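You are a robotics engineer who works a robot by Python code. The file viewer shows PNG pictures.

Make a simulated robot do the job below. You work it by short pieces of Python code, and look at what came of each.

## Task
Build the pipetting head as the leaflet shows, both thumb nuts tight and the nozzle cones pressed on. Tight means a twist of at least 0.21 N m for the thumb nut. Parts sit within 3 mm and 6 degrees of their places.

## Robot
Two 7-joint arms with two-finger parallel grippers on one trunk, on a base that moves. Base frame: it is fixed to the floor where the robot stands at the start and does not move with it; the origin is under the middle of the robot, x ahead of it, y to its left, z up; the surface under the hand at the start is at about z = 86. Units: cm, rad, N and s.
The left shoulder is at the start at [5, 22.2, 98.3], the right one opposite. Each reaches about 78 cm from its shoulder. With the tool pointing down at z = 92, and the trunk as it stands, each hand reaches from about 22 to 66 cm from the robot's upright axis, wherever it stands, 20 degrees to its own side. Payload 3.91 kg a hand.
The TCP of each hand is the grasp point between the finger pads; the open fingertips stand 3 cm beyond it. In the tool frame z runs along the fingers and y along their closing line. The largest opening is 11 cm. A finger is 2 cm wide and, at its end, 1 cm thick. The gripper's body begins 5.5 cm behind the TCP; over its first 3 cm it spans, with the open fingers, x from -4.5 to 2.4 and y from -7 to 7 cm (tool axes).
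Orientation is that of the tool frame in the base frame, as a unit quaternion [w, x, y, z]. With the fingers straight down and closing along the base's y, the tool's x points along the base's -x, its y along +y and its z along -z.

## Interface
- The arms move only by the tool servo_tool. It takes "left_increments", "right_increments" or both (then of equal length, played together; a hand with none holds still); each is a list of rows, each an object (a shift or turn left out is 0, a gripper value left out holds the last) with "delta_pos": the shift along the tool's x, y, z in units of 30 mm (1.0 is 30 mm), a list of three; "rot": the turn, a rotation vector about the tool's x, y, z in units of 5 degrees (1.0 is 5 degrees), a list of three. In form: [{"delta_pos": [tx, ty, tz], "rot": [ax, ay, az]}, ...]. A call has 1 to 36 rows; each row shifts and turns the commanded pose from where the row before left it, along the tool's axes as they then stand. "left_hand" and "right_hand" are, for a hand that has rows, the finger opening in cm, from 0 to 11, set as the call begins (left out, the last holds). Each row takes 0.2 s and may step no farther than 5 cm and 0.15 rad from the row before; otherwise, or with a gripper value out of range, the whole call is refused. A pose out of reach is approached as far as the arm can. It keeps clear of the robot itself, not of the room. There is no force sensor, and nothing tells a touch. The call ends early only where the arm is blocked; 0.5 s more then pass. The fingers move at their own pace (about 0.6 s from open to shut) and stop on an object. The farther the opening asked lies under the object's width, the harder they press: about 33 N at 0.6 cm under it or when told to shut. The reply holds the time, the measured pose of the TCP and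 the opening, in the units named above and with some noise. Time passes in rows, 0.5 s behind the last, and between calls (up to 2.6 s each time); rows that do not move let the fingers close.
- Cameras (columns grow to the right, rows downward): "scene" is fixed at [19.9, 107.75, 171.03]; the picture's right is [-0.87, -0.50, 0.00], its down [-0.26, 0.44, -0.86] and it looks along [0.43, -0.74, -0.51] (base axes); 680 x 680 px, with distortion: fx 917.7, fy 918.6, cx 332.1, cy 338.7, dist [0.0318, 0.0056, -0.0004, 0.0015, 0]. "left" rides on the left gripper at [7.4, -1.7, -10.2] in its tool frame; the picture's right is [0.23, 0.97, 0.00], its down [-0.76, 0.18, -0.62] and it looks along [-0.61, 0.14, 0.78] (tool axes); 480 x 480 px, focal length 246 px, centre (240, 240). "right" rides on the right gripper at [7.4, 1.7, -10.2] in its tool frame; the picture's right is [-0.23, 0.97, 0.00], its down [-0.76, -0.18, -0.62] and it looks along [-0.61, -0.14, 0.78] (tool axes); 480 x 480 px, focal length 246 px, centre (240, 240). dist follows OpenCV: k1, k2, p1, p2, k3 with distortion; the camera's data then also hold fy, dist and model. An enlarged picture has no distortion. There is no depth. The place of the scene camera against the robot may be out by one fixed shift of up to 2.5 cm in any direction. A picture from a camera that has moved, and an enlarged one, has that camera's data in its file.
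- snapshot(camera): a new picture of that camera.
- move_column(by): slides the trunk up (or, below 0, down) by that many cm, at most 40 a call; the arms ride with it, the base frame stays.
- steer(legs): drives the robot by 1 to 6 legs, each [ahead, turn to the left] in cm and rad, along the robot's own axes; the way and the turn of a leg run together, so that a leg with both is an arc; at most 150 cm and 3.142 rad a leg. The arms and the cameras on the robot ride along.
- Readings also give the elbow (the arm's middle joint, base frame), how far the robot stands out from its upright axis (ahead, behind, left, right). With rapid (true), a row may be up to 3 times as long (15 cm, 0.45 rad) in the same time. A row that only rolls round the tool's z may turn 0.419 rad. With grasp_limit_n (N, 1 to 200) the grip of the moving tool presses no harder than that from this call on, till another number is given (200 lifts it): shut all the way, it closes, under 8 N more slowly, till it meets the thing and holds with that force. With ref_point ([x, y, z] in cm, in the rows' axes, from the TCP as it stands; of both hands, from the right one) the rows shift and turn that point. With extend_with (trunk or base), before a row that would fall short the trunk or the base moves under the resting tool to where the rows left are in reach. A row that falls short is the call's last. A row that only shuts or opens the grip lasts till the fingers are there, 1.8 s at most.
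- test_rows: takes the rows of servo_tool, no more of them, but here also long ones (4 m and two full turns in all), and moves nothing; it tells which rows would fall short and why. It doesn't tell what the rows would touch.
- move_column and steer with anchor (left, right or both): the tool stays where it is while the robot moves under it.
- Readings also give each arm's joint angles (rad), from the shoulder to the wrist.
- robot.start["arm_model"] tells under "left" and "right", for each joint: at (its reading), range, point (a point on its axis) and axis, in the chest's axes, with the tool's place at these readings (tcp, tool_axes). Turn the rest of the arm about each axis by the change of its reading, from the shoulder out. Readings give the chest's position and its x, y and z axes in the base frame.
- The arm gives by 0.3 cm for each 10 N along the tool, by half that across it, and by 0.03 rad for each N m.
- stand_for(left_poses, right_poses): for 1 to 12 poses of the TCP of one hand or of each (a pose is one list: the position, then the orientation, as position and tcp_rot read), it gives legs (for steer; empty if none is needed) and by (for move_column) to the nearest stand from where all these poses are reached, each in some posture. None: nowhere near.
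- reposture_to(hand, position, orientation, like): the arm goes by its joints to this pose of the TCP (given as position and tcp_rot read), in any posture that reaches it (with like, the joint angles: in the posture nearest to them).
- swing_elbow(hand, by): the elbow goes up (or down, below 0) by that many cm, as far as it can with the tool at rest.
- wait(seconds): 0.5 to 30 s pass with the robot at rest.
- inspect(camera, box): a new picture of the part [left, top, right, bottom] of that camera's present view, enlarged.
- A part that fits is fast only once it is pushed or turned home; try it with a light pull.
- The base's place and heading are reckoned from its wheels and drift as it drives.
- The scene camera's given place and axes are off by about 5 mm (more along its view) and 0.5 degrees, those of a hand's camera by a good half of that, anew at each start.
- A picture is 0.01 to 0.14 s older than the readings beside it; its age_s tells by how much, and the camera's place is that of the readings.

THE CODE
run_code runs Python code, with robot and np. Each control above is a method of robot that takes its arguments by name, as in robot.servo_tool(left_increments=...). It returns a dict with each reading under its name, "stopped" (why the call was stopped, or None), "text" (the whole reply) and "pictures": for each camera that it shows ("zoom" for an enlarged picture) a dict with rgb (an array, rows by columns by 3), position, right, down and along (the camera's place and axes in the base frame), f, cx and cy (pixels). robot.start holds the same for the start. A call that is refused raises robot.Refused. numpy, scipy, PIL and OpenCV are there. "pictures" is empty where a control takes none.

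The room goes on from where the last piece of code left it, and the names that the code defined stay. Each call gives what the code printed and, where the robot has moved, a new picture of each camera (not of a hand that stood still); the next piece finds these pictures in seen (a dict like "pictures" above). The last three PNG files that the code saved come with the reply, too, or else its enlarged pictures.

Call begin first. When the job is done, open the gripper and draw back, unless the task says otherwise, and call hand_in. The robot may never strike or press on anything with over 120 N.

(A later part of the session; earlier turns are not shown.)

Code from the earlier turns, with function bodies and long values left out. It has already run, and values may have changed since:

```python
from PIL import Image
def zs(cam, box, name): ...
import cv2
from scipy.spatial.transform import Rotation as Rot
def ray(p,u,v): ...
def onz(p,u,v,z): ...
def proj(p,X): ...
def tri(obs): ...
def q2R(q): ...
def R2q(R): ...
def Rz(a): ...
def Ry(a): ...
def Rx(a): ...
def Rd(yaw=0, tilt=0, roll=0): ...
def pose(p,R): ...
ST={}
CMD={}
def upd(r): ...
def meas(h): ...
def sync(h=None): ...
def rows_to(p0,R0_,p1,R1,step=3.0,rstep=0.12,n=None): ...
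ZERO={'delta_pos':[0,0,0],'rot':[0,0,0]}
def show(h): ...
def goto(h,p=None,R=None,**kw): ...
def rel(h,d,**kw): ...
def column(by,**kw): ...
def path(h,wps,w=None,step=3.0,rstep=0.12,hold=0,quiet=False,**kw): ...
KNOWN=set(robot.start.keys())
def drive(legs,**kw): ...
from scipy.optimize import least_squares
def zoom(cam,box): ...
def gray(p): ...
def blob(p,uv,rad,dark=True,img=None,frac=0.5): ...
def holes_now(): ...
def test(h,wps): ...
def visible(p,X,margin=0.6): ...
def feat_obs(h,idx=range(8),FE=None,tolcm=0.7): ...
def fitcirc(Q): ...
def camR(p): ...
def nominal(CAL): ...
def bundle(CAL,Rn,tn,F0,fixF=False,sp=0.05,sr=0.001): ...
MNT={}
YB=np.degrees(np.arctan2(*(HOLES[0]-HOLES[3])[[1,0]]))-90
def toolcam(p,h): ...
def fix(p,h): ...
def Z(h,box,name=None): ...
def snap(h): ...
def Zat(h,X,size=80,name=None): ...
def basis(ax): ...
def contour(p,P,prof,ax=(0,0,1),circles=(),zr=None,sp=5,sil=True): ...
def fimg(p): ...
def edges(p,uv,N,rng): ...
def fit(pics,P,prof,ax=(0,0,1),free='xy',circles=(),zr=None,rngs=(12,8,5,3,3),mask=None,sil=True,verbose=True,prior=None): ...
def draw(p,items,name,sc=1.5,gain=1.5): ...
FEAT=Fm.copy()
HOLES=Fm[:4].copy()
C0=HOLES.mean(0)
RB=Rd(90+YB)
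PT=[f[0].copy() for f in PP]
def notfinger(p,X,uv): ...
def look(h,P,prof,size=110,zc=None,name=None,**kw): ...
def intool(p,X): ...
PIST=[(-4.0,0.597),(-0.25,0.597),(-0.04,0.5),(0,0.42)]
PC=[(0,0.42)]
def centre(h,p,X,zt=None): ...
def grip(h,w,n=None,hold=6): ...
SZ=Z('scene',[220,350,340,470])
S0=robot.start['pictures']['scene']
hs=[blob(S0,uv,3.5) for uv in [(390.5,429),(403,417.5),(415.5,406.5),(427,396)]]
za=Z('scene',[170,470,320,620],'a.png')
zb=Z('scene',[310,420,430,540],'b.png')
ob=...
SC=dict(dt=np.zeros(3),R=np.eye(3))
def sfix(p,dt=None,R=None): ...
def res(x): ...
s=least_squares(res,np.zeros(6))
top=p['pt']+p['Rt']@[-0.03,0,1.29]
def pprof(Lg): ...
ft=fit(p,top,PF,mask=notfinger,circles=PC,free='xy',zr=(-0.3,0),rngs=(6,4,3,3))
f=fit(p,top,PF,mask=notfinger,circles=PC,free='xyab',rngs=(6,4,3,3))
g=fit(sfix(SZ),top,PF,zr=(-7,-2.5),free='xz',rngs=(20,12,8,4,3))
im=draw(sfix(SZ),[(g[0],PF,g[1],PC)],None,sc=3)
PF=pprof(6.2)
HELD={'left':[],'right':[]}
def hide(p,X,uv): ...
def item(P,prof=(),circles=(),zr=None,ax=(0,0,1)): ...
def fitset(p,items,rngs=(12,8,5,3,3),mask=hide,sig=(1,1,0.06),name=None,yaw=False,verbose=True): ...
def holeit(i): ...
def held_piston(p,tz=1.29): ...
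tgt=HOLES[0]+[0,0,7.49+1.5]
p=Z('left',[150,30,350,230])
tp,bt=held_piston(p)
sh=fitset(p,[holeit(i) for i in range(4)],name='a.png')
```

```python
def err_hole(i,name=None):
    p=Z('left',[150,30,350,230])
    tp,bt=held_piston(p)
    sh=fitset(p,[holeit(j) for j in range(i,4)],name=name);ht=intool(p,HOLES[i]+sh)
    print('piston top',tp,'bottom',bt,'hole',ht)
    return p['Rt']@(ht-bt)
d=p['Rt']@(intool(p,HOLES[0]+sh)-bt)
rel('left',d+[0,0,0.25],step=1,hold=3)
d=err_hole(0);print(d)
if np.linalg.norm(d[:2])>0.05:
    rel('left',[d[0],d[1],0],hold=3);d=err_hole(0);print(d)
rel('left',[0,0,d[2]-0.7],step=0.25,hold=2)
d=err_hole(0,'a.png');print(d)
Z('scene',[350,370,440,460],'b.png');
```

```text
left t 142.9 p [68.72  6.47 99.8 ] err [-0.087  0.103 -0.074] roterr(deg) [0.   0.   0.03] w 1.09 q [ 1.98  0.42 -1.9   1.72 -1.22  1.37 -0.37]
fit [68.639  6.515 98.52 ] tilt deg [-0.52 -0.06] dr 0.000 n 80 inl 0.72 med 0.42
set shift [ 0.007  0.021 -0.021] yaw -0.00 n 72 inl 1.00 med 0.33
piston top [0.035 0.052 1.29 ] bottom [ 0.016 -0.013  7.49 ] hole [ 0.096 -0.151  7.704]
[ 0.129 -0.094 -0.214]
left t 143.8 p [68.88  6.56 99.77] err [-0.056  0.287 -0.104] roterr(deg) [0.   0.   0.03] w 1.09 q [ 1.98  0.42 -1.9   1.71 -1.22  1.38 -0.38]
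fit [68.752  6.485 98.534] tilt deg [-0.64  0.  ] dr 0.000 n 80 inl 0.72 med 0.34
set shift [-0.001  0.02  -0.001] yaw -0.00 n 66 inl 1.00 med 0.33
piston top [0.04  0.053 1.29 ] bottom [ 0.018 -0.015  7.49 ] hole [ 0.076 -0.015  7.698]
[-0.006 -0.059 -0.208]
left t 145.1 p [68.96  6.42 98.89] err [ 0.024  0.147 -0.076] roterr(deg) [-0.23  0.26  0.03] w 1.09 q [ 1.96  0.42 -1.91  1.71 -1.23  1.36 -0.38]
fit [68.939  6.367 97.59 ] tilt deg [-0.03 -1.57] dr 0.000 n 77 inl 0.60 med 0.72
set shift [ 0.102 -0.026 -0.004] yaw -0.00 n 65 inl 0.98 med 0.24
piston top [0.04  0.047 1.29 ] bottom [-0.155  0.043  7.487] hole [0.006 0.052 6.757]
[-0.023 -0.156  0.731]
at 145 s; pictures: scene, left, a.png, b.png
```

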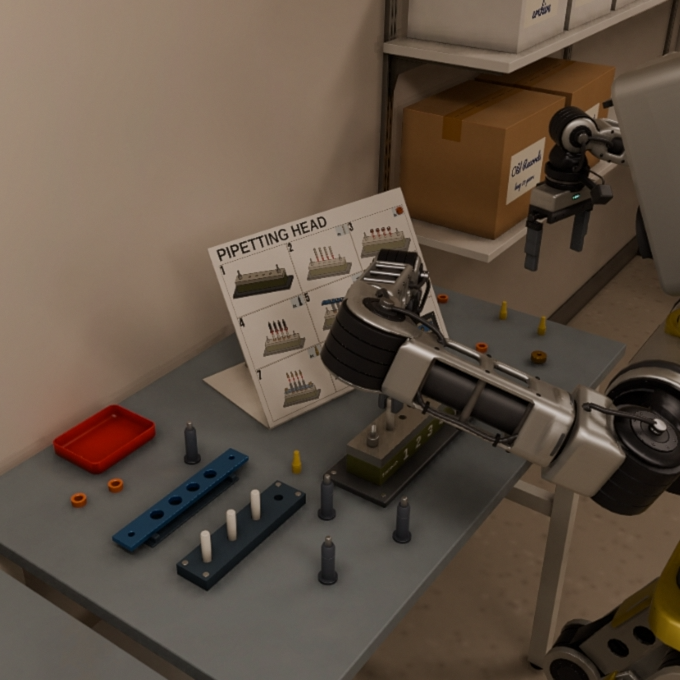

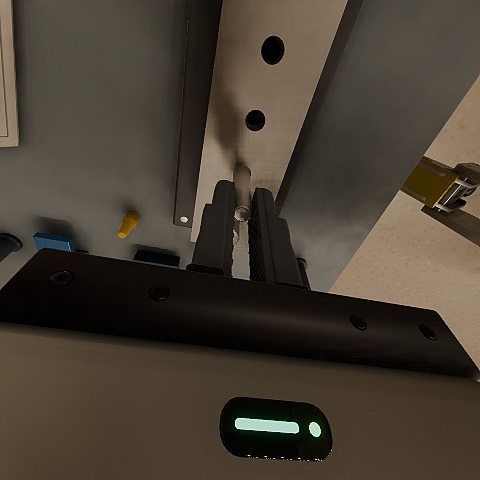

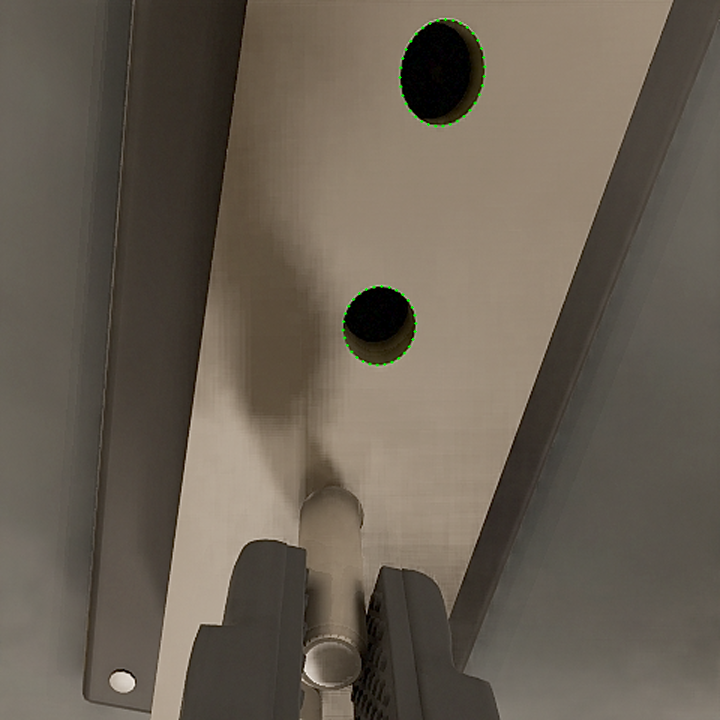

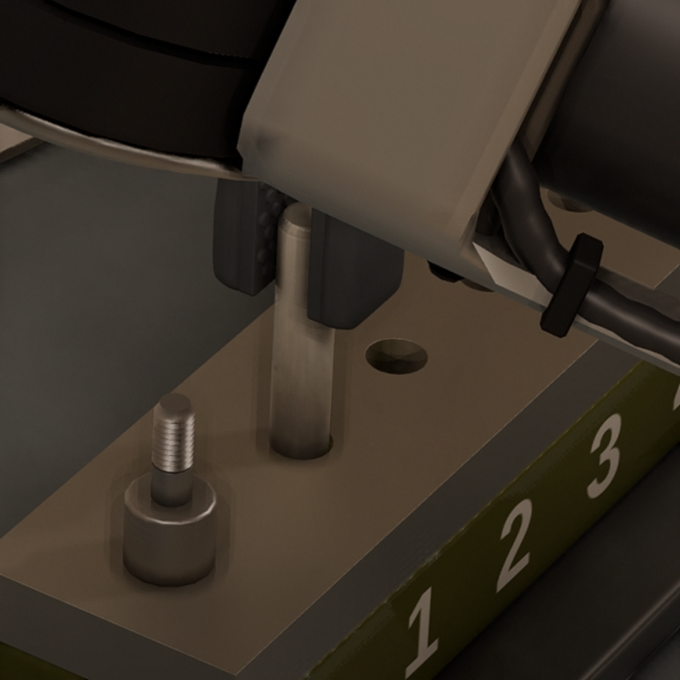

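```python
def st_hole(i,name=None):
    p=Z('left',[150,30,350,230])
    sh=fitset(p,[holeit(j) for j in range(i+1,4)],name=name,verbose=False);ht=intool(p,HOLES[i]+sh)
    top=p['pt']+p['Rt']@[0.03,0.03,1.29]
    f=fit(p,top,PF,mask=notfinger,circles=PC,free='xz',zr=(-0.3,0),rngs=(8,6,4,3,3),verbose=False)
    tp=intool(p,f[0]);print('hole in tool',ht,'top in tool',tp,'stands out',ht[2]-tp[2],'true z - cmd',HOLES[i][2]+ht[2]-CMD['left'][0][2])
rel('left',[-0.06,0,-0.9],step=0.3,hold=2);st_hole(0)
for k in range(4):
    rel('left',[0,0,-0.2],hold=2);st_hole(0,'a.png')
```

```text
left t 146.4 p [68.71  6.34 98.12] err [-0.166  0.067  0.054] roterr(deg) [-0.17 -0.15  0.03] w 1.09 q [ 1.95  0.42 -1.92  1.72 -1.25  1.34 -0.36]
hole in tool [0.01  0.043 5.957] top in tool [0.034 0.064 1.305] stands out 4.6522384241763435 true z - cmd 0.01838590304463139
left t 147.1 p [68.72  6.32 98.11] err [-0.156  0.047  0.244] roterr(deg) [-0.25 -0.07  0.11] w 1.09 q [ 1.94  0.42 -1.92  1.72 -1.25  1.34 -0.36]
hole in tool [0.004 0.053 5.982] top in tool [0.033 0.062 1.306] stands out 4.675553123645924 true z - cmd 0.24298797358696334
left t 147.8 p [68.75  6.32 98.11] err [-0.126  0.047  0.444] roterr(deg) [-0.09 -0.08  0.03] w 1.09 q [ 1.94  0.42 -1.92  1.72 -1.25  1.34 -0.37]
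hole in tool [0.001 0.073 5.976] top in tool [0.033 0.062 1.315] stands out 4.661180044353655 true z - cmd 0.4373629877772487
left t 148.5 p [68.76  6.32 98.11] err [-0.116  0.047  0.644] roterr(deg) [-0.16  0.01  0.03] w 1.05 q [ 1.94  0.42 -1.92  1.72 -1.25  1.34 -0.37]
hole in tool [-0.001  0.081  5.973] top in tool [0.033 0.062 1.307] stands out 4.66621253001313 true z - cmd 0.6348242545525551
left t 149.2 p [68.72  6.32 98.1 ] err [-0.156  0.047  0.834] roterr(deg) [-0.26 -0.39  0.03] w 1.05 q [ 1.94  0.42 -1.92  1.72 -1.26  1.34 -0.36]
t: 149.2
left_position: [68.72, 6.32, 98.1]
left_tcp_rot: [0.001, -0.67, 0.742, -0.004]
left_grip_width: 1.05
left_joint angles: [1.944, 0.419, -1.915, 1.723, -1.258, 1.34, -0.365]
left_elbow: [59.57, 33.38, 122.59]
right_position: [57.94, -31.89, 109.96]
right_tcp_rot: [0.001, 0.175, 0.985, 0.001]
right_grip_width: 11.02
right_joint angles: [2.203, 1.232, -1.765, 1.946, -1.223, 1.864, -2.147]
right_elbow: [34.75, -46.98, 120.09]
left joints allow a turn about the tool's z of: [2.618, -3.665]
trunk travel left (down, up): [-37.5, 10.8]
robot x, y, heading: [24.77, 3.62, -0.099]
stands out: [48.6, 29.3, 39.1, 56.1]
chest position: [25.21, 3.92, 113.4]
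chest axes: [[0.995, -0.0995, 0.0014], [0.0995, 0.995, 0.0001], [-0.0014, 0.0, 1.0]]
Traceback (most recent call last):
  File "code34", line 10, in <module>
    rel('left',[0,0,-0.2],hold=2);st_hole(0,'a.png')
    ~~~^^^^^^^^^^^^^^^^^^^^^^^^^^
  File "code6", line 48, in rel
    def rel(h,d,**kw): return path(h,[(CMD[h][0]+np.array(d,float),None)],**kw)
                              ~~~~^^^^^^^^^^^^^^^^^^^^^^^^^^^^^^^^^^^^^^^^^^^^^
  File "code11", line 21, in path
    print(r['text']); sync(h); raise RuntimeError('large error')
                               ^^^^^^^^^^^^^^^^^^^^^^^^^^^^^^^^^
RuntimeError: large error
at 149 s; pictures: scene, left, a.png
```

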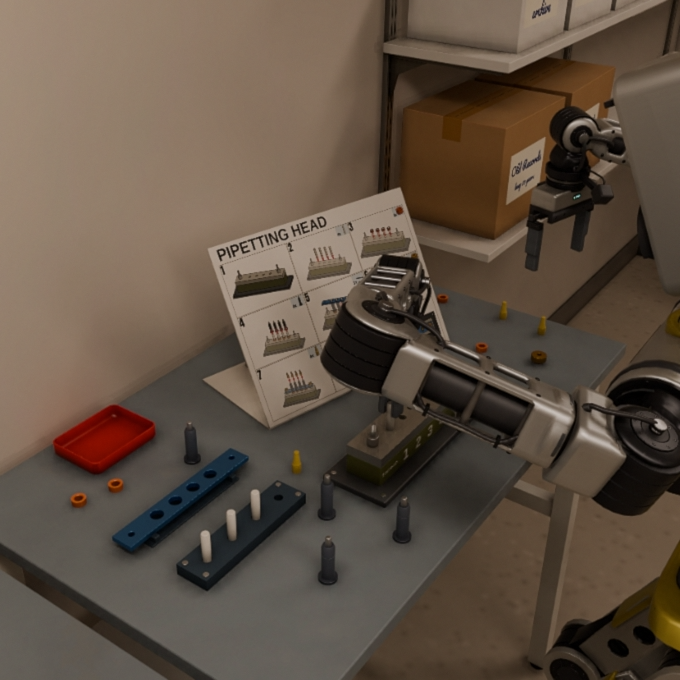

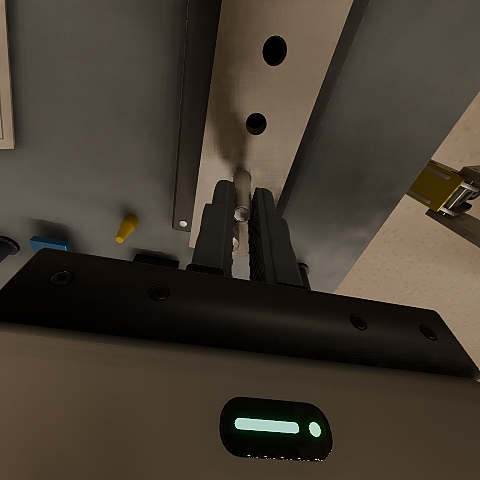

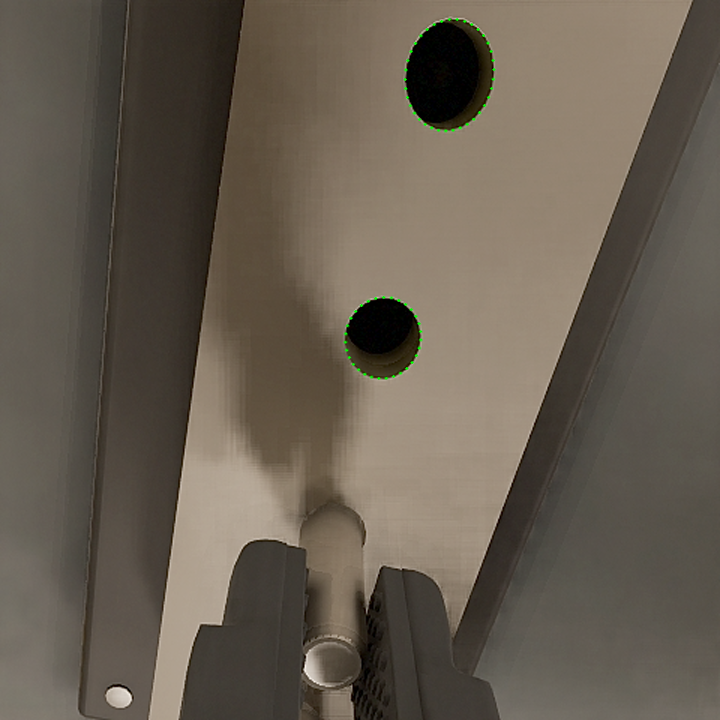

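```python
CMD['left']=(np.array([68.876,6.273,97.266]),RB)
def path(h,wps,w=None,step=3.0,rstep=0.12,hold=0,quiet=False,tol=0.8,**kw):
    p,R=CMD[h];rows=[]
    for wp in wps:
        p1=np.array(wp[0],float) if wp[0] is not None else p
        R1=wp[1] if len(wp)>1 and wp[1] is not None else R
        st=wp[2] if len(wp)>2 else step
        rows+=rows_to(p,R,p1,R1,st,rstep);p,R=p1,R1
    rows+=[ZERO]*hold
    for i in range(0,len(rows),36):
        a={h+'_increments':rows[i:i+36]}
        if w is not None and i==0: a[h+'_hand']=float(w)
        r=upd(robot.servo_tool(**a,**kw))
        extra={k:v for k,v in r.items() if k not in KNOWN and 'joints allow' not in k}
        if extra: print('EXTRA',extra)
        if r.get('stopped') or 'short' in r['text']:
            print(r['text']); sync(h); raise RuntimeError('move did not complete')
    CMD[h]=(p,R)
    if not quiet: show(h)
    if np.linalg.norm(meas(h)[0]-p)>tol:
        show(h); raise RuntimeError('large error (command kept)')
    return r
rel('left',[0,0,0.75],hold=2)
pa=Zat('left',HOLES[1],50,None);pb=Zat('left',HOLES[2],60,None)
sh=fitset(pa,[holeit(1)],sig=(1,1,0.03))
for dep in (1.5,2.0,2.5):
    f=fit(pa,HOLES[1]+sh-[0,0,dep],[],circles=[(0,0.636)],free='z',rngs=(8,5,3),mask=lambda p,X,uv:(X[:,1]>HOLES[1][1]+sh[1]+0.3))
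Image.fromarray(np.hstack([draw(pa,[],None,sc=1,gain=2.2),draw(pb,[],None,sc=1,gain=2.2)])).save('a.png')
```

```text
left t 149.9 p [68.74  6.31 98.11] err [-0.136  0.037  0.094] roterr(deg) [-0.09 -0.08 -0.05] w 1.05 q [ 1.94  0.42 -1.91  1.72 -1.25  1.35 -0.36]
set shift [-0.073 -0.081 -0.045] yaw -0.00 n 126 inl 0.84 med 0.43
fit [68.375  2.742 90.465] tilt deg [0. 0.] dr 0.000 n 40 inl 0.97 med 0.37
fit [68.375  2.742 89.906] tilt deg [0. 0.] dr 0.000 n 27 inl 0.70 med 0.47
fit [68.375  2.742 89.727] tilt deg [0. 0.] dr 0.000 n 15 inl 0.80 med 0.41
at 150 s; pictures: scene, a.png
```

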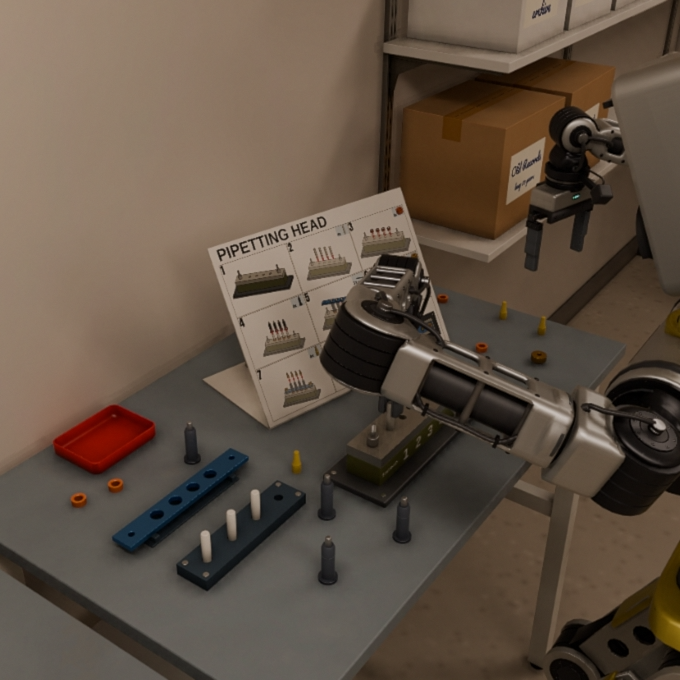

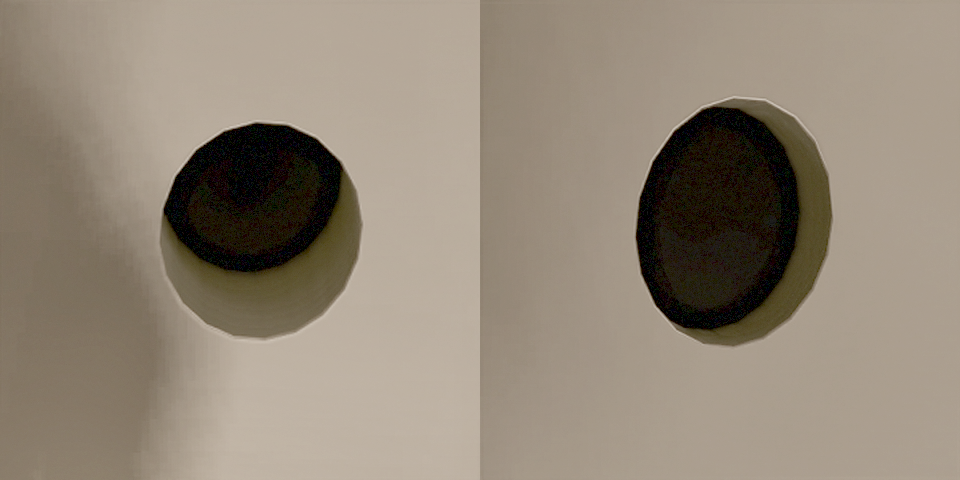

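```python
def grip(h,w,n=None,hold=6,**kw):
    if n is not None: kw['grasp_limit_n']=n
    return goto(h,w=w,hold=hold,**kw)
grip('left',3.2,hold=3)
rel('left',[0,0,4],step=2)
HELD['left']=[]
def pick_piston(P):
    path('left',[([None,None,0] and [CMD['left'][0][0],CMD['left'][0][1],104],None),([P[0],P[1],104],RB),(P+[0,0,4.2],RB)],w=3.2,hold=2,quiet=True)
    p,f=look('left',P,PIST,zr=(-3.9,0),circles=PC)
    t,d=centre('left',p,f[0],1.2);print(t)
    assert np.linalg.norm(t[:2])<0.5
    path('left',[(CMD['left'][0]+[d[0],d[1],0],None),(CMD['left'][0]+d,None,1.5)],hold=3,quiet=True)
    for k in range(3):
        p,f=look('left',f[0],PIST,zr=(-3.9,0),circles=PC,rngs=(12,8,5,3))
        t,d=centre('left',p,f[0]);print(t)
        if np.linalg.norm(t[:2])<0.08: break
        rel('left',d,hold=3,quiet=True)
    grip('left',0,20)
    assert 0.95<ST['left_grip_width']<1.25
    path('left',[(CMD['left'][0]+[0,0,2.5],None,1.0),([CMD['left'][0][0],CMD['left'][0][1],107],None)],quiet=True)
    return t[2]
tz=pick_piston(PT[1])
```

```text
left t 151.1 p [68.78  6.35 97.92] err [-0.096  0.077 -0.096] roterr(deg) [-0.09 -0.08 -0.05] w 3.18 q [ 1.94  0.42 -1.92  1.72 -1.26  1.34 -0.36]
left t 152.0 p [ 68.71   6.54 101.79] err [-0.166  0.267 -0.226] roterr(deg) [-0.09 -0.08 -0.05] w 3.18 q [ 2.01  0.42 -1.88  1.7  -1.19  1.41 -0.39]
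fit [78.149 28.607 92.25 ] tilt deg [0. 0.] dr 0.000 n 132 inl 0.80 med 0.49
[ 0.133 -0.15   3.878]
fit [77.982 28.61  92.25 ] tilt deg [0. 0.] dr 0.000 n 154 inl 0.76 med 0.50
[0.074 0.074 1.334]
fit [78.142 28.647 92.25 ] tilt deg [0. 0.] dr 0.000 n 155 inl 0.75 med 0.43
[-0.112 -0.034  1.348]
fit [78.17  28.611 92.25 ] tilt deg [0. 0.] dr 0.000 n 155 inl 0.74 med 0.51
[ 0.041 -0.008  1.221]
left t 160.9 p [78.16 28.69 93.52] err [ 0.008  0.189 -0.252] roterr(deg) [-0.17 -0.15  0.19] w 1.1 q [ 1.85  0.86 -2.02  1.49 -1.37  1.35 -1.  ]
at 163 s; pictures: scene, left, 443_zoom.png, 446_zoom.png, 449_zoom.png
```

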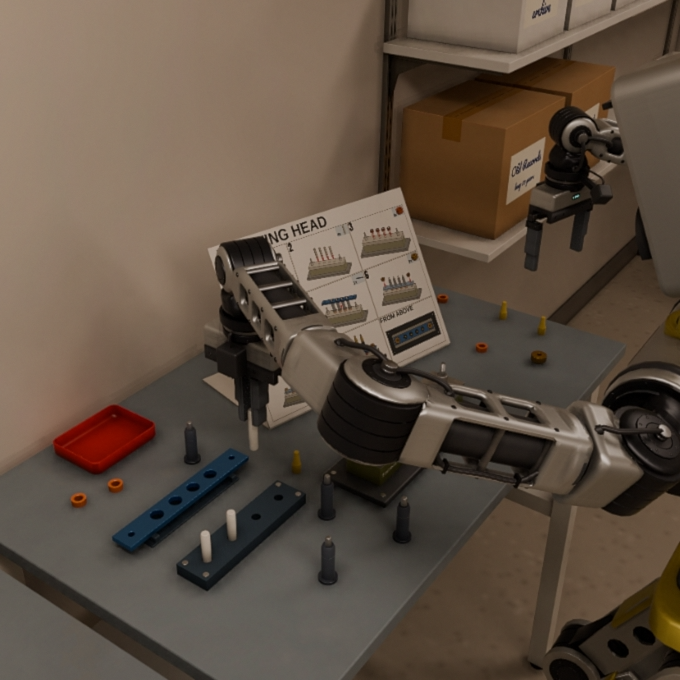

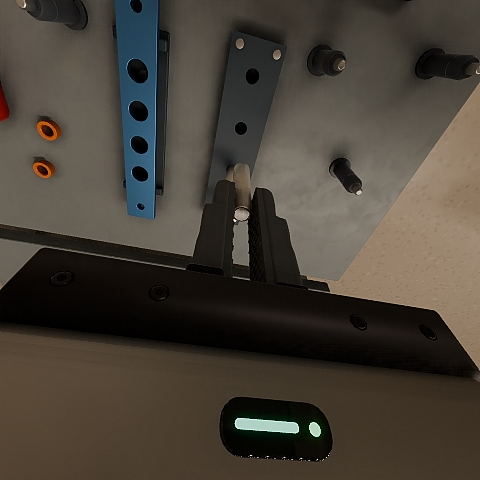

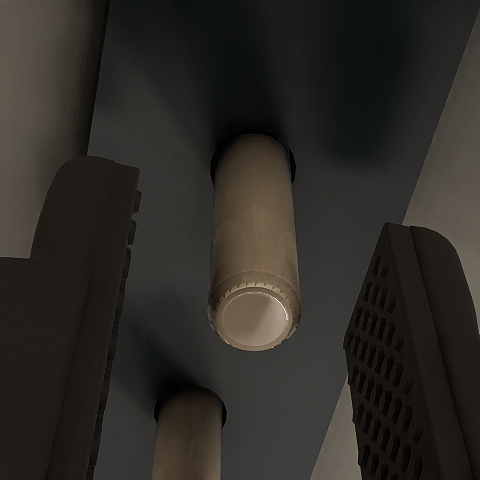

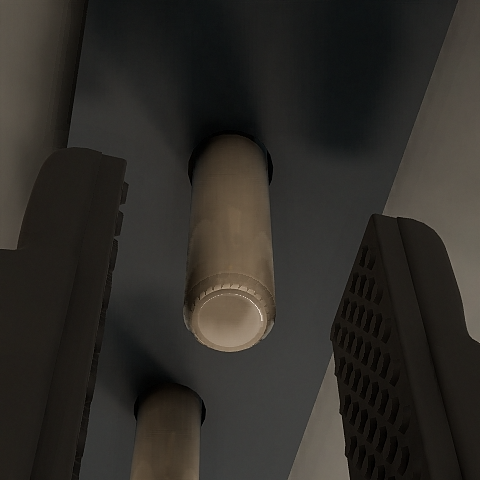

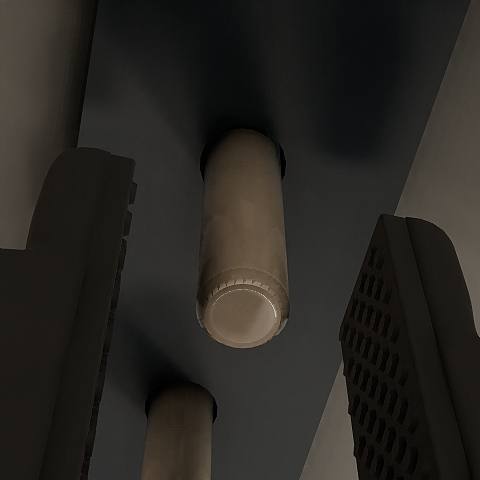

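```python
def tiny(): Image.fromarray(np.zeros((4,4,3),np.uint8)).save('z.png')
def insert_piston(i,tz,extra=[]):
    HELD['left']=[((-0.7,-0.66,tz-0.1),(0.7,0.66,tz+6.2))]
    tgt=HOLES[i]+[0,0,tz+6.2+1.5]
    path('left',[([tgt[0],tgt[1],107],RB),(tgt,None,2)],hold=3,quiet=True)
    its=[holeit(j) for j in range(i,4)]+extra
    p=Z('left',[150,30,350,230]);tp,bt=held_piston(p,tz);print('held',tp,bt)
    assert np.linalg.norm(bt[:2])<0.25
    def err(name=None):
        p=Z('left',[150,30,350,230]);sh=fitset(p,its,name=name);ht=intool(p,HOLES[i]+sh);d=p['Rt']@(ht-bt);print('to go',d);return d
    d=err();assert np.linalg.norm(d[:2])<0.45
    rel('left',d+[0,0,0.3],step=1,hold=3,quiet=True)
    for k in range(5):
        d=err()
        if np.linalg.norm(d[:2])<0.06: break
        rel('left',[0.8*d[0],0.8*d[1],0],hold=3,quiet=True)
    rel('left',[d[0]*0.5,d[1]*0.5,d[2]-0.55],step=0.25,hold=2,quiet=True)
    d=err('a.png');assert d[2]>0.35
    rel('left',[d[0]*0.5,d[1]*0.5,d[2]-1.55-0.3],step=0.3,hold=2)
    d=err('a.png');print('depth',d[2])
    return d[2]
def release_up(h,w,dz=4):
    rel(h,[0,0,0.2],quiet=True,tol=2);grip(h,w,hold=3,quiet=True,tol=2);rel(h,[0,0,dz],step=2,quiet=True);HELD[h]=[]
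dep=insert_piston(1,1.3)
```

```text
fit [68.351  2.892 99.662] tilt deg [-0.44  0.06] dr 0.000 n 78 inl 0.77 med 0.39
held [0.028 0.045 1.3  ] [ 0.011 -0.     7.5  ]
set shift [-0.004 -0.007  0.007] yaw 0.00 n 71 inl 1.00 med 0.38
to go [ 0.046 -0.07  -1.321]
set shift [-0.026  0.    -0.003] yaw -0.00 n 64 inl 0.98 med 0.35
to go [ 0.054  0.066 -0.318]
set shift [ 0.014  0.058 -0.014] yaw 0.00 n 64 inl 1.00 med 0.35
to go [-0.014  0.003 -0.261]
set shift [-0.008  0.029 -0.035] yaw -0.00 n 63 inl 1.00 med 0.36
to go [-0.047  0.017  0.478]
left t 171.1 p [68.48  2.87 98.12] err [-0.028  0.055  0.19 ] roterr(deg) [-0.33 -0.15  0.11] w 1.07 q [ 1.94  0.3  -1.92  1.65 -1.23  1.32 -0.33]
set shift [-0.003  0.002 -0.016] yaw 0.00 n 67 inl 1.00 med 0.36
to go [-0.039  0.021  1.526]
depth 1.5263779673723403
at 171 s; pictures: scene, left, a.png
```

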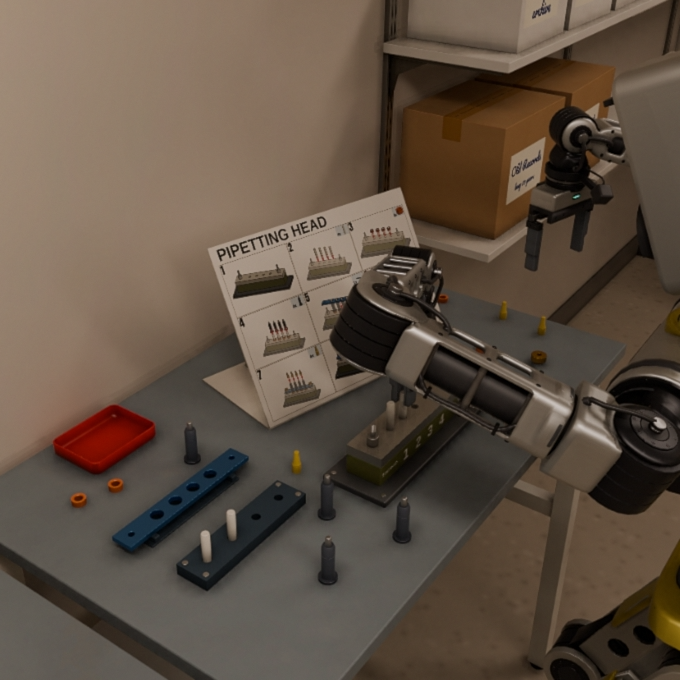

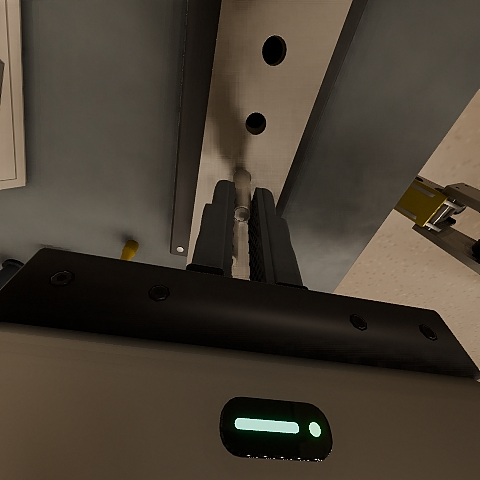

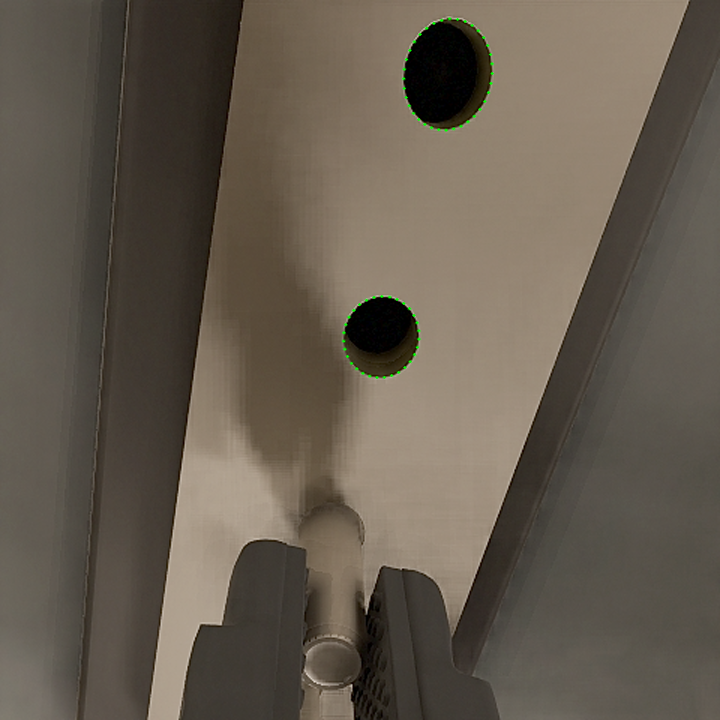

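```python
release_up('left',3.2)
goto('left',[67,-6,104],RB,hold=3,w=8)
M1=Z('left',[120,0,360,240],'a.png')
goto('left',[64,-8,104],Rd(YB+20,10),hold=3)
M2=Z('left',[120,0,400,280],'b.png')
goto('left',[66,9,104],Rd(YB,10),hold=3)
M3=Z('left',[100,0,380,280],'c.png')
```

```text
left t 175.0 p [ 66.84  -5.69 103.89] err [-0.16  0.31 -0.11] roterr(deg) [0.01 0.16 0.03] w 7.98 q [ 2.01  0.04 -1.81  1.39 -1.09  1.45 -0.3 ]
left t 177.9 p [ 63.94  -7.79 103.81] err [-0.06  0.21 -0.19] roterr(deg) [-0.3   0.02 -0.21] w 7.98 q [ 2.   -0.02 -1.72  1.52 -1.3   1.49 -1.3 ]
left t 179.8 p [ 65.94   9.3  103.63] err [-0.06  0.3  -0.37] roterr(deg) [-0.38  0.14 -0.27] w 7.98 q [ 2.    0.59 -1.75  1.99 -1.38  1.44 -1.78]
at 180 s; pictures: scene, left, a.png, b.png, c.png
```

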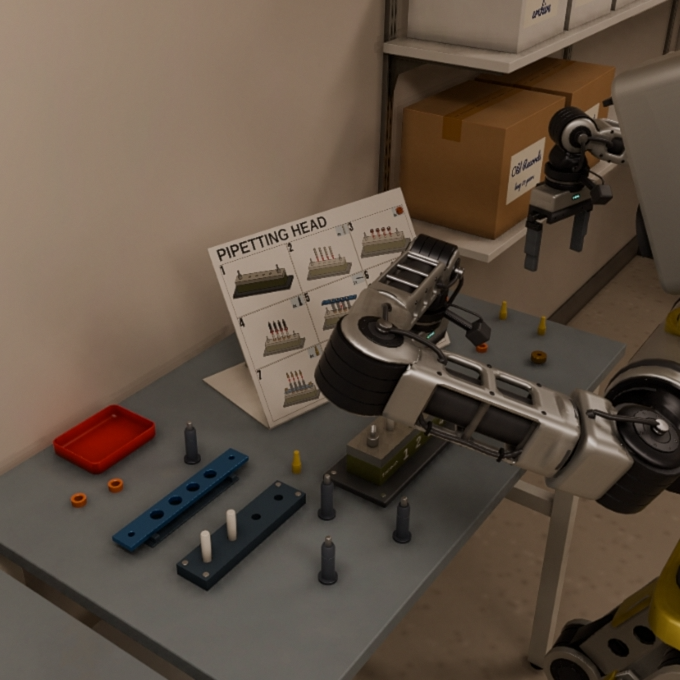

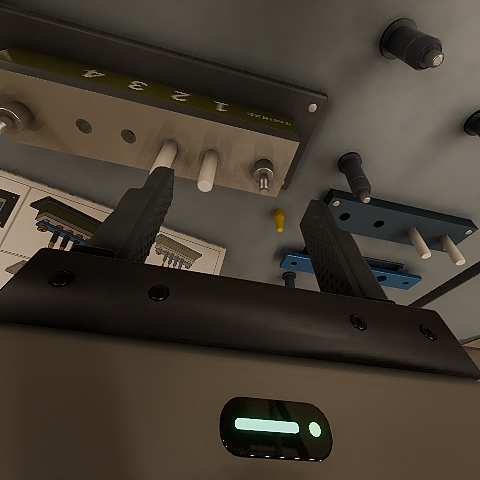

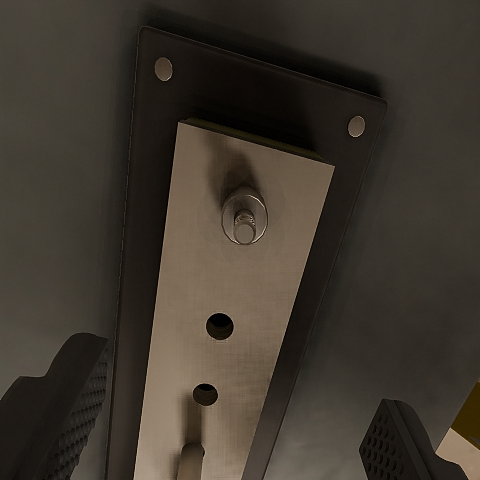

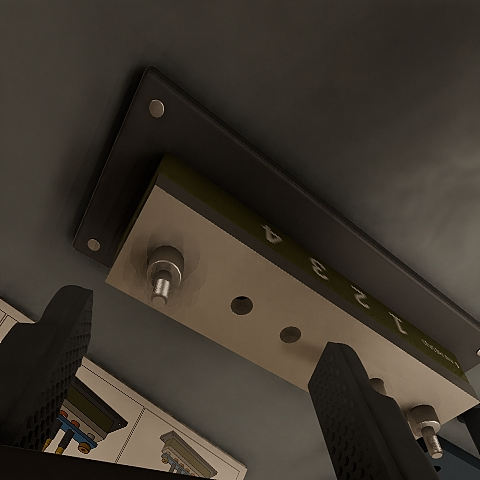

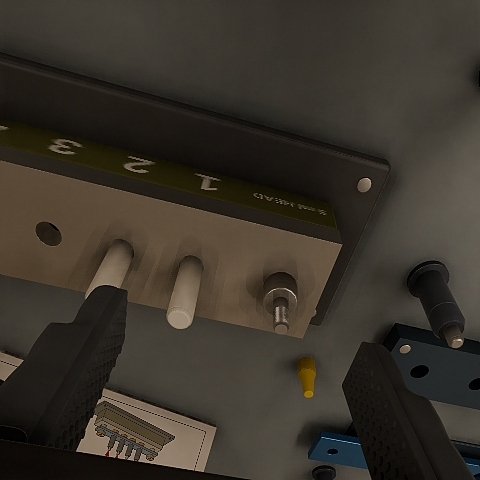

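```python
BLK=dict(c=C0.copy(),yaw=YB)
def B2W(v): return BLK['c']+np.array(v,float)@Rz(BLK['yaw']).T
def W2B(X): return (np.array(X,float)-BLK['c'])@Rz(BLK['yaw'])
print(W2B(FEAT))
def rivit(i): return item(FEAT[i],circles=[(0,0.375)])
def reg(p,its,**kw):
    sh=fitset(p,its,**kw);q=dict(p);q['position']=p['position']-sh;q['pt']=p['pt']-sh;return q
m1=reg(M1,[holeit(2),holeit(3),rivit(6),rivit(7)]);m2=reg(M2,[holeit(2),holeit(3),rivit(6),rivit(7)]);m3=reg(M3,[holeit(2),rivit(5)])
for m,uv in [(m1,(178,122)),(m1,(335,166)),(m2,(155,184)),(m2,(106,281)),(m3,(342,245)),(m3,(304,338))]: print(W2B(onz(m,*uv,C0[2])))
for a in [[(m1,245,233),(m2,159,299)],[(m3,281,328),(m2,438,455)]]:
    X,e=tri(a);print('stud top',W2B(X),e)
STUD=[(0,0.97),(1.8,0.97),(1.8,0.4),(4.3,0.4),(4.4,0.33)]
for s in (-1,1):
    f=fit([m1,m2] if s<0 else [m2,m3],B2W([0,s*10.6,0]),STUD[:2],circles=[(1.8,0.95)],free='xyzr',rngs=(10,6,4,3));print(W2B(f[0]))
_=draw(m2,[(B2W([0,s*10.6,0]),STUD,(0,0,1),[(1.8,0.95)]) for s in(-1,1)],'a.png',sc=2.2)
zz=Zat('left',B2W([0,10.6,2]),70,'b.png')
```

```text
[[ -0.      5.401  -0.009]
 [ -0.      1.799  -0.002]
 [  0.     -1.801   0.003]
 [ -0.     -5.399   0.009]
 [  4.3    13.822  -4.932]
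 [ -4.313  13.816  -4.928]
 [  4.304 -13.788  -4.875]
 [ -4.292 -13.784  -4.862]]
set shift [-0.008 -0.048 -0.066] yaw -0.00 n 56 inl 0.98 med 0.24
set shift [-0.03  -0.011  0.009] yaw 0.00 n 51 inl 1.00 med 0.21
set shift [-0.003 -0.026  0.037] yaw -0.00 n 27 inl 1.00 med 0.33
[  3.    -12.474   0.   ]
[ -2.968 -12.484   0.   ]
[ -2.999 -12.505   0.   ]
[  2.932 -12.44    0.   ]
[-2.986 12.502  0.   ]
[ 2.953 12.589  0.   ]
stud top [ -0.    -10.202   3.513] [0.015466655791000171, 0.01546665579100001]
stud top [-0.058 10.196  3.675] [0.010714002203844905, 0.010714002203852302]
fit [67.254 -9.137 91.876] tilt deg [0. 0.] dr -0.232 n 116 inl 0.46 med 1.23
[  0.034 -10.221  -0.26 ]
fit [69.818 11.781 91.357] tilt deg [0. 0.] dr -0.130 n 90 inl 0.56 med 0.90
[ 0.447 10.85  -0.78 ]
at 180 s; pictures: a.png, b.png
```

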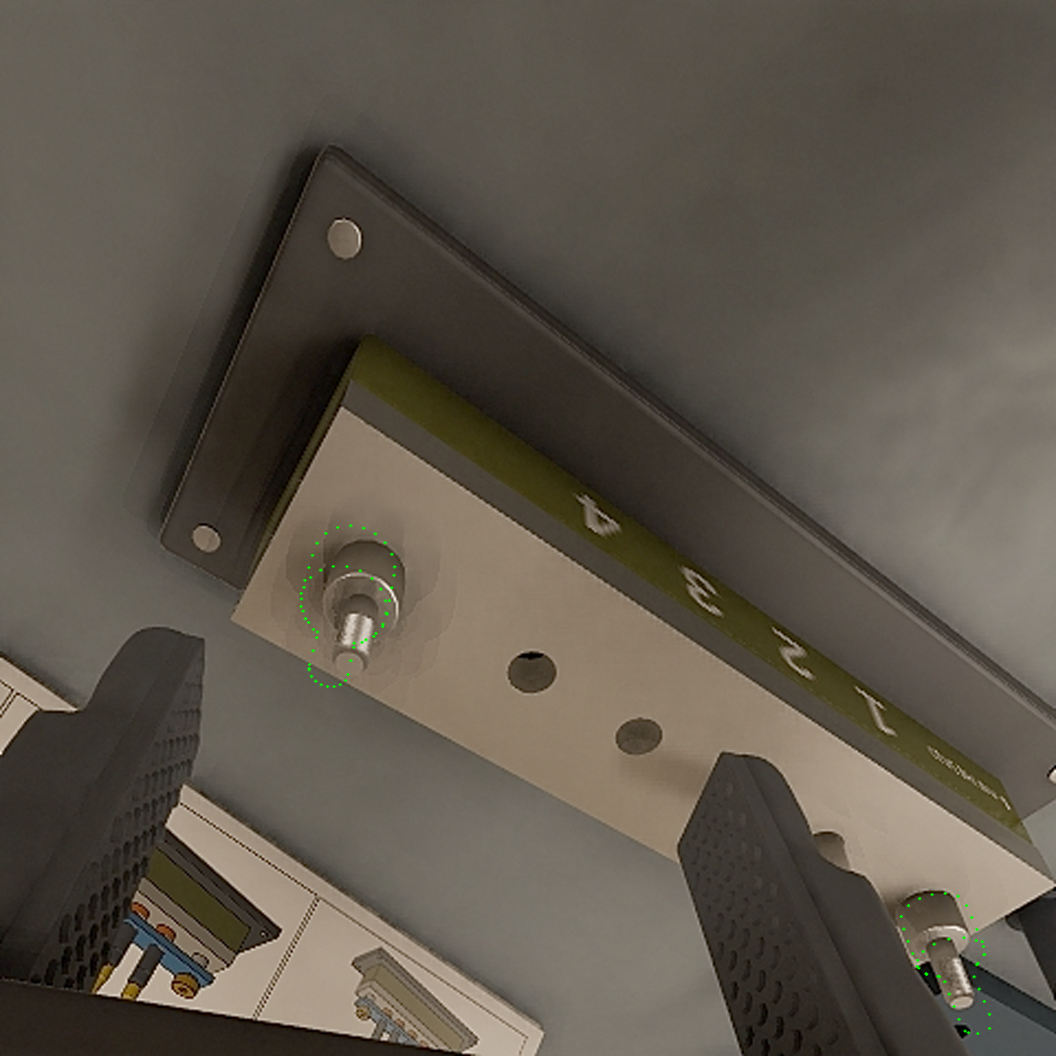

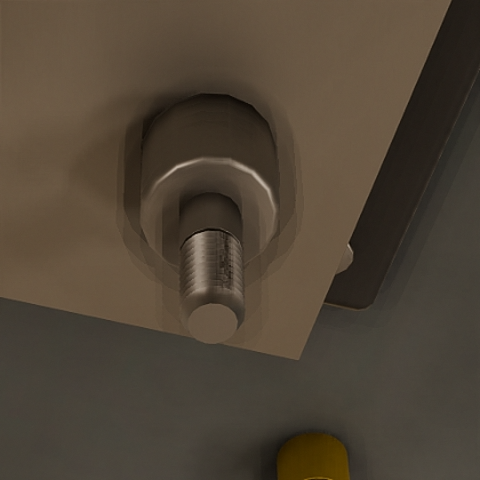

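```python
def lineit(A,B): return dict(P=(np.array(A)+np.array(B))/2,line=(np.array(A,float),np.array(B,float)))
def fitset(p,items,rngs=(12,8,5,3,3),mask=hide,sig=(1,1,0.06),name=None,yaw=False,verbose=True,x0=None):
    x=np.zeros(4);cen=np.mean([it['P'] for it in items],0);sg=np.r_[sig,0.05 if yaw else 1e-6]
    if x0 is not None: x[:len(x0)]=x0
    def T(X,x): return (X-cen)@Rz(np.degrees(x[3])).T+cen+x[:3]
    for rng in rngs:
        Xs=[];Ns=[]
        for it in items:
            if 'line' in it:
                A,B=it['line'];n=max(2,int(np.linalg.norm(B-A)/0.3));X=A+(B-A)*((np.arange(n)+0.5)/n)[:,None]
                X=X[(T(X,x)-p['position'])@p['along']>4]
                if len(X)<2: continue
                uv=proj(p,T(X,x));d=uv[-1]-uv[0];d/=np.linalg.norm(d);Xs.append(X);Ns.append(np.tile([d[1],-d[0]],(len(X),1)));continue
            P=T(it['P'][None],x)[0]
            if (P-p['position'])@p['along']<4: continue
            uv=proj(p,P);W=p['rgb'].shape[0]
            if uv.min()<-250 or uv.max()>W+250: continue
            L,N=contour(p,P,it['prof'],it['ax'],it['circles'],it['zr'])
            if len(L): Xs.append((it['P']+L@(Rz(np.degrees(x[3])).T@basis(it['ax'])).T));Ns.append(N)
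        X=np.vstack(Xs);N=np.vstack(Ns);uv=proj(p,T(X,x));o,ok,st=edges(p,uv,N,rng)
        if mask: ok&=mask(p,T(X,x),uv)
        E=(uv+o[:,None]*N)[ok];X=X[ok];N=N[ok];w=np.sqrt(np.minimum(st[ok],8)/8);fs=max(0.7,rng/4)
        def res(x):
            e=((proj(p,T(X,x))-E)*N).sum(1)*w
            return np.r_[np.sign(e)*fs*np.sqrt(np.log1p((e/fs)**2)),x/sg*1.5]
        x=least_squares(res,x,x_scale=[1,1,1,0.1]).x
    e=((proj(p,T(X,x))-E)*N).sum(1)
    if verbose: print('set shift',x[:3],'yaw %.2f n %d inl %.2f med %.2f'%(np.degrees(x[3]),len(e),np.mean(np.abs(e)<1),np.median(np.abs(e))))
    FS.update(n=len(e),inl=np.mean(np.abs(e)<1),cen=cen)
    if name:
        im=draw(p,[],None,sc=1.5)
        for q in proj(p,T(X,x)): cv2.circle(im,(int((q[0]*1.5-0.5)*16),int((q[1]*1.5-0.5)*16)),14,(0,255,0),-1,cv2.LINE_AA,4)
        Image.fromarray(im).save(name)
    return x if yaw else x[:3]
FS={}
HY=[5.4,1.8,-1.8,-5.4]
def holeit(i): return item(B2W([0,HY[i],0]),circles=[(0,0.636)])
def edgeits():
    c=[B2W([a*2.99,b*12.5,0]) for a,b in((1,1),(1,-1),(-1,-1),(-1,1))]
    return [lineit(c[k],c[(k+1)%4]) for k in range(4)]
def rivits(): return [item(B2W([a*4.3,b*13.8,-4.9]),circles=[(0,0.375)]) for a in(1,-1) for b in(1,-1)]
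fitset(m1,[holeit(2),holeit(3)]+edgeits()+rivits(),name='a.png')
z2=reg(zz,edgeits(),sig=(0.2,0.2,0.04))
for hh in (1.3,1.5,1.7):
  f=fit(z2,B2W([0,10.2,hh]),[],circles=[(0,0.88)],free='zr',rngs=(14,8,5,3));print(W2B(f[0]))
f=fit(z2,B2W([0,10.2,3.65]),[(-1.2,0.4),(-0.15,0.4),(0,0.28)],circles=[(0,0.28)],zr=(-1.1,0),free='zr',rngs=(10,8,5,3));print(W2B(f[0]))
STUD=[(0,0.9),(1.5,0.9),(1.5,0.4),(3.5,0.4),(3.65,0.28)]
_=draw(z2,[(B2W([0,10.2,0]),STUD,(0,0,1),[(1.5,0.88),(3.65,0.28),(1.5,0.4)])],'b.png')
```

```text
set shift [ 0.011  0.019 -0.038] yaw -0.00 n 182 inl 0.99 med 0.09
set shift [0.058 0.006 0.002] yaw 0.00 n 33 inl 0.94 med 0.06
fit [69.307 11.18  93.597] tilt deg [0. 0.] dr -0.035 n 84 inl 0.57 med 0.70
[ 0.    10.2    1.461]
fit [69.307 11.18  93.599] tilt deg [0. 0.] dr -0.019 n 84 inl 0.60 med 0.74
[ 0.    10.2    1.462]
fit [69.307 11.18  93.598] tilt deg [0. 0.] dr -0.018 n 84 inl 0.62 med 0.72
[ 0.    10.2    1.462]
fit [69.307 11.18  95.814] tilt deg [0. 0.] dr 0.017 n 90 inl 0.50 med 0.98
[ 0.    10.2    3.678]
at 180 s; pictures: a.png, b.png
```

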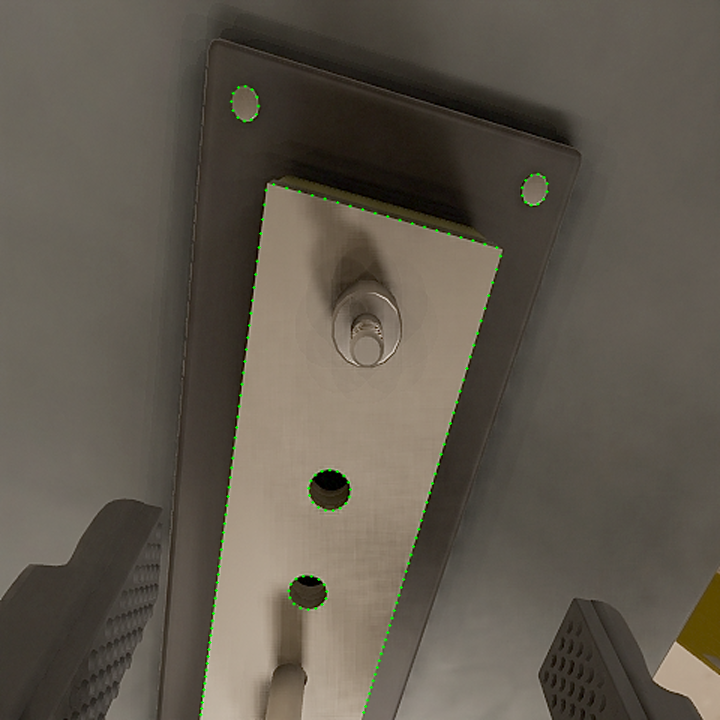

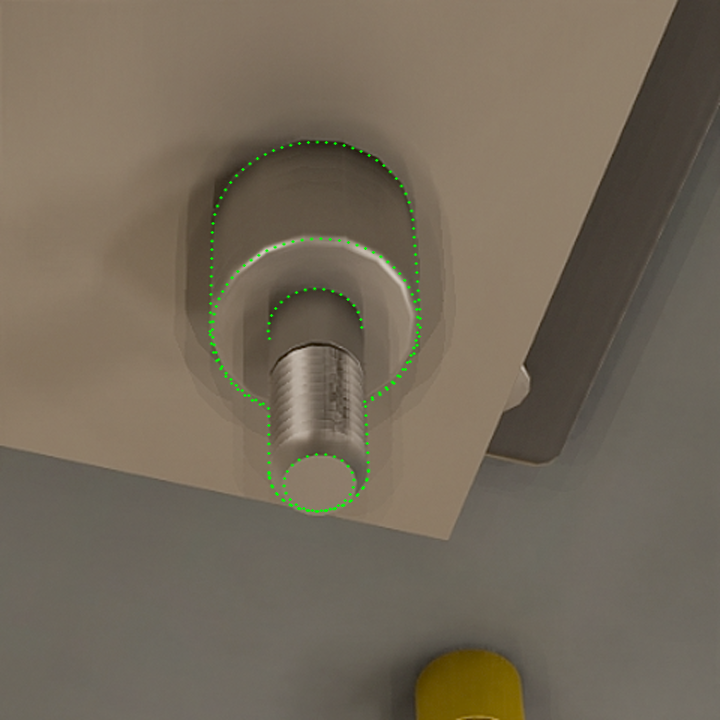

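```python
STUD=[(0,0.9),(1.5,0.9),(1.5,0.39),(3.45,0.39),(3.68,0.29)]
def studit(s): return item(B2W([0,s*10.2,0]),STUD,[(1.5,0.88),(3.68,0.29)])
goto('left',[70,14,106],Rd(40),quiet=True)
tz=pick_piston(PT[2])
dep=insert_piston(2,tz,edgeits()+[studit(-1)])
```

```text
fit [78.691 33.575 92.25 ] tilt deg [0. 0.] dr 0.000 n 133 inl 0.75 med 0.45
[0.091 0.091 3.86 ]
fit [78.688 33.688 92.25 ] tilt deg [0. 0.] dr 0.000 n 154 inl 0.69 med 0.39
[ 0.005 -0.23   1.442]
fit [78.625 33.688 92.25 ] tilt deg [0. 0.] dr 0.000 n 154 inl 0.73 med 0.40
[ 0.088 -0.012  1.297]
fit [78.688 33.697 92.25 ] tilt deg [0. 0.] dr 0.000 n 154 inl 0.77 med 0.35
[-0.043  0.078  1.314]
left t 191.4 p [78.63 33.74 93.57] err [-0.022  0.278 -0.22 ] roterr(deg) [-0.01 -0.16 -0.14] w 1.08 q [ 1.84  0.94 -2.    1.43 -1.38  1.39 -1.13]
fit [68.168 -0.883 99.657] tilt deg [-0.56 -0.07] dr 0.000 n 80 inl 0.75 med 0.33
held [0.068 0.04  1.314] [0.054 0.002 7.514]
set shift [ 0.049 -0.053  0.086] yaw 0.00 n 155 inl 0.83 med 0.18
to go [-0.098  0.065 -1.231]
set shift [0.096 0.011 0.058] yaw 0.00 n 153 inl 0.83 med 0.26
to go [-0.001  0.011 -0.438]
set shift [0.049 0.022 0.059] yaw 0.00 n 147 inl 0.80 med 0.15
to go [ 0.023 -0.011  0.744]
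left t 200.7 p [68.03 -0.68 98.14] err [0.036 0.013 0.013] roterr(deg) [-0.42 -0.22 -0.05] w 1.09 q [ 1.92  0.2  -1.88  1.57 -1.22  1.34 -0.3 ]
set shift [-0.042 -0.022  0.021] yaw 0.00 n 146 inl 0.79 med 0.24
to go [ 0.007 -0.007  1.58 ]
depth 1.5796851847411908
at 201 s; pictures: scene, left, a.png
```

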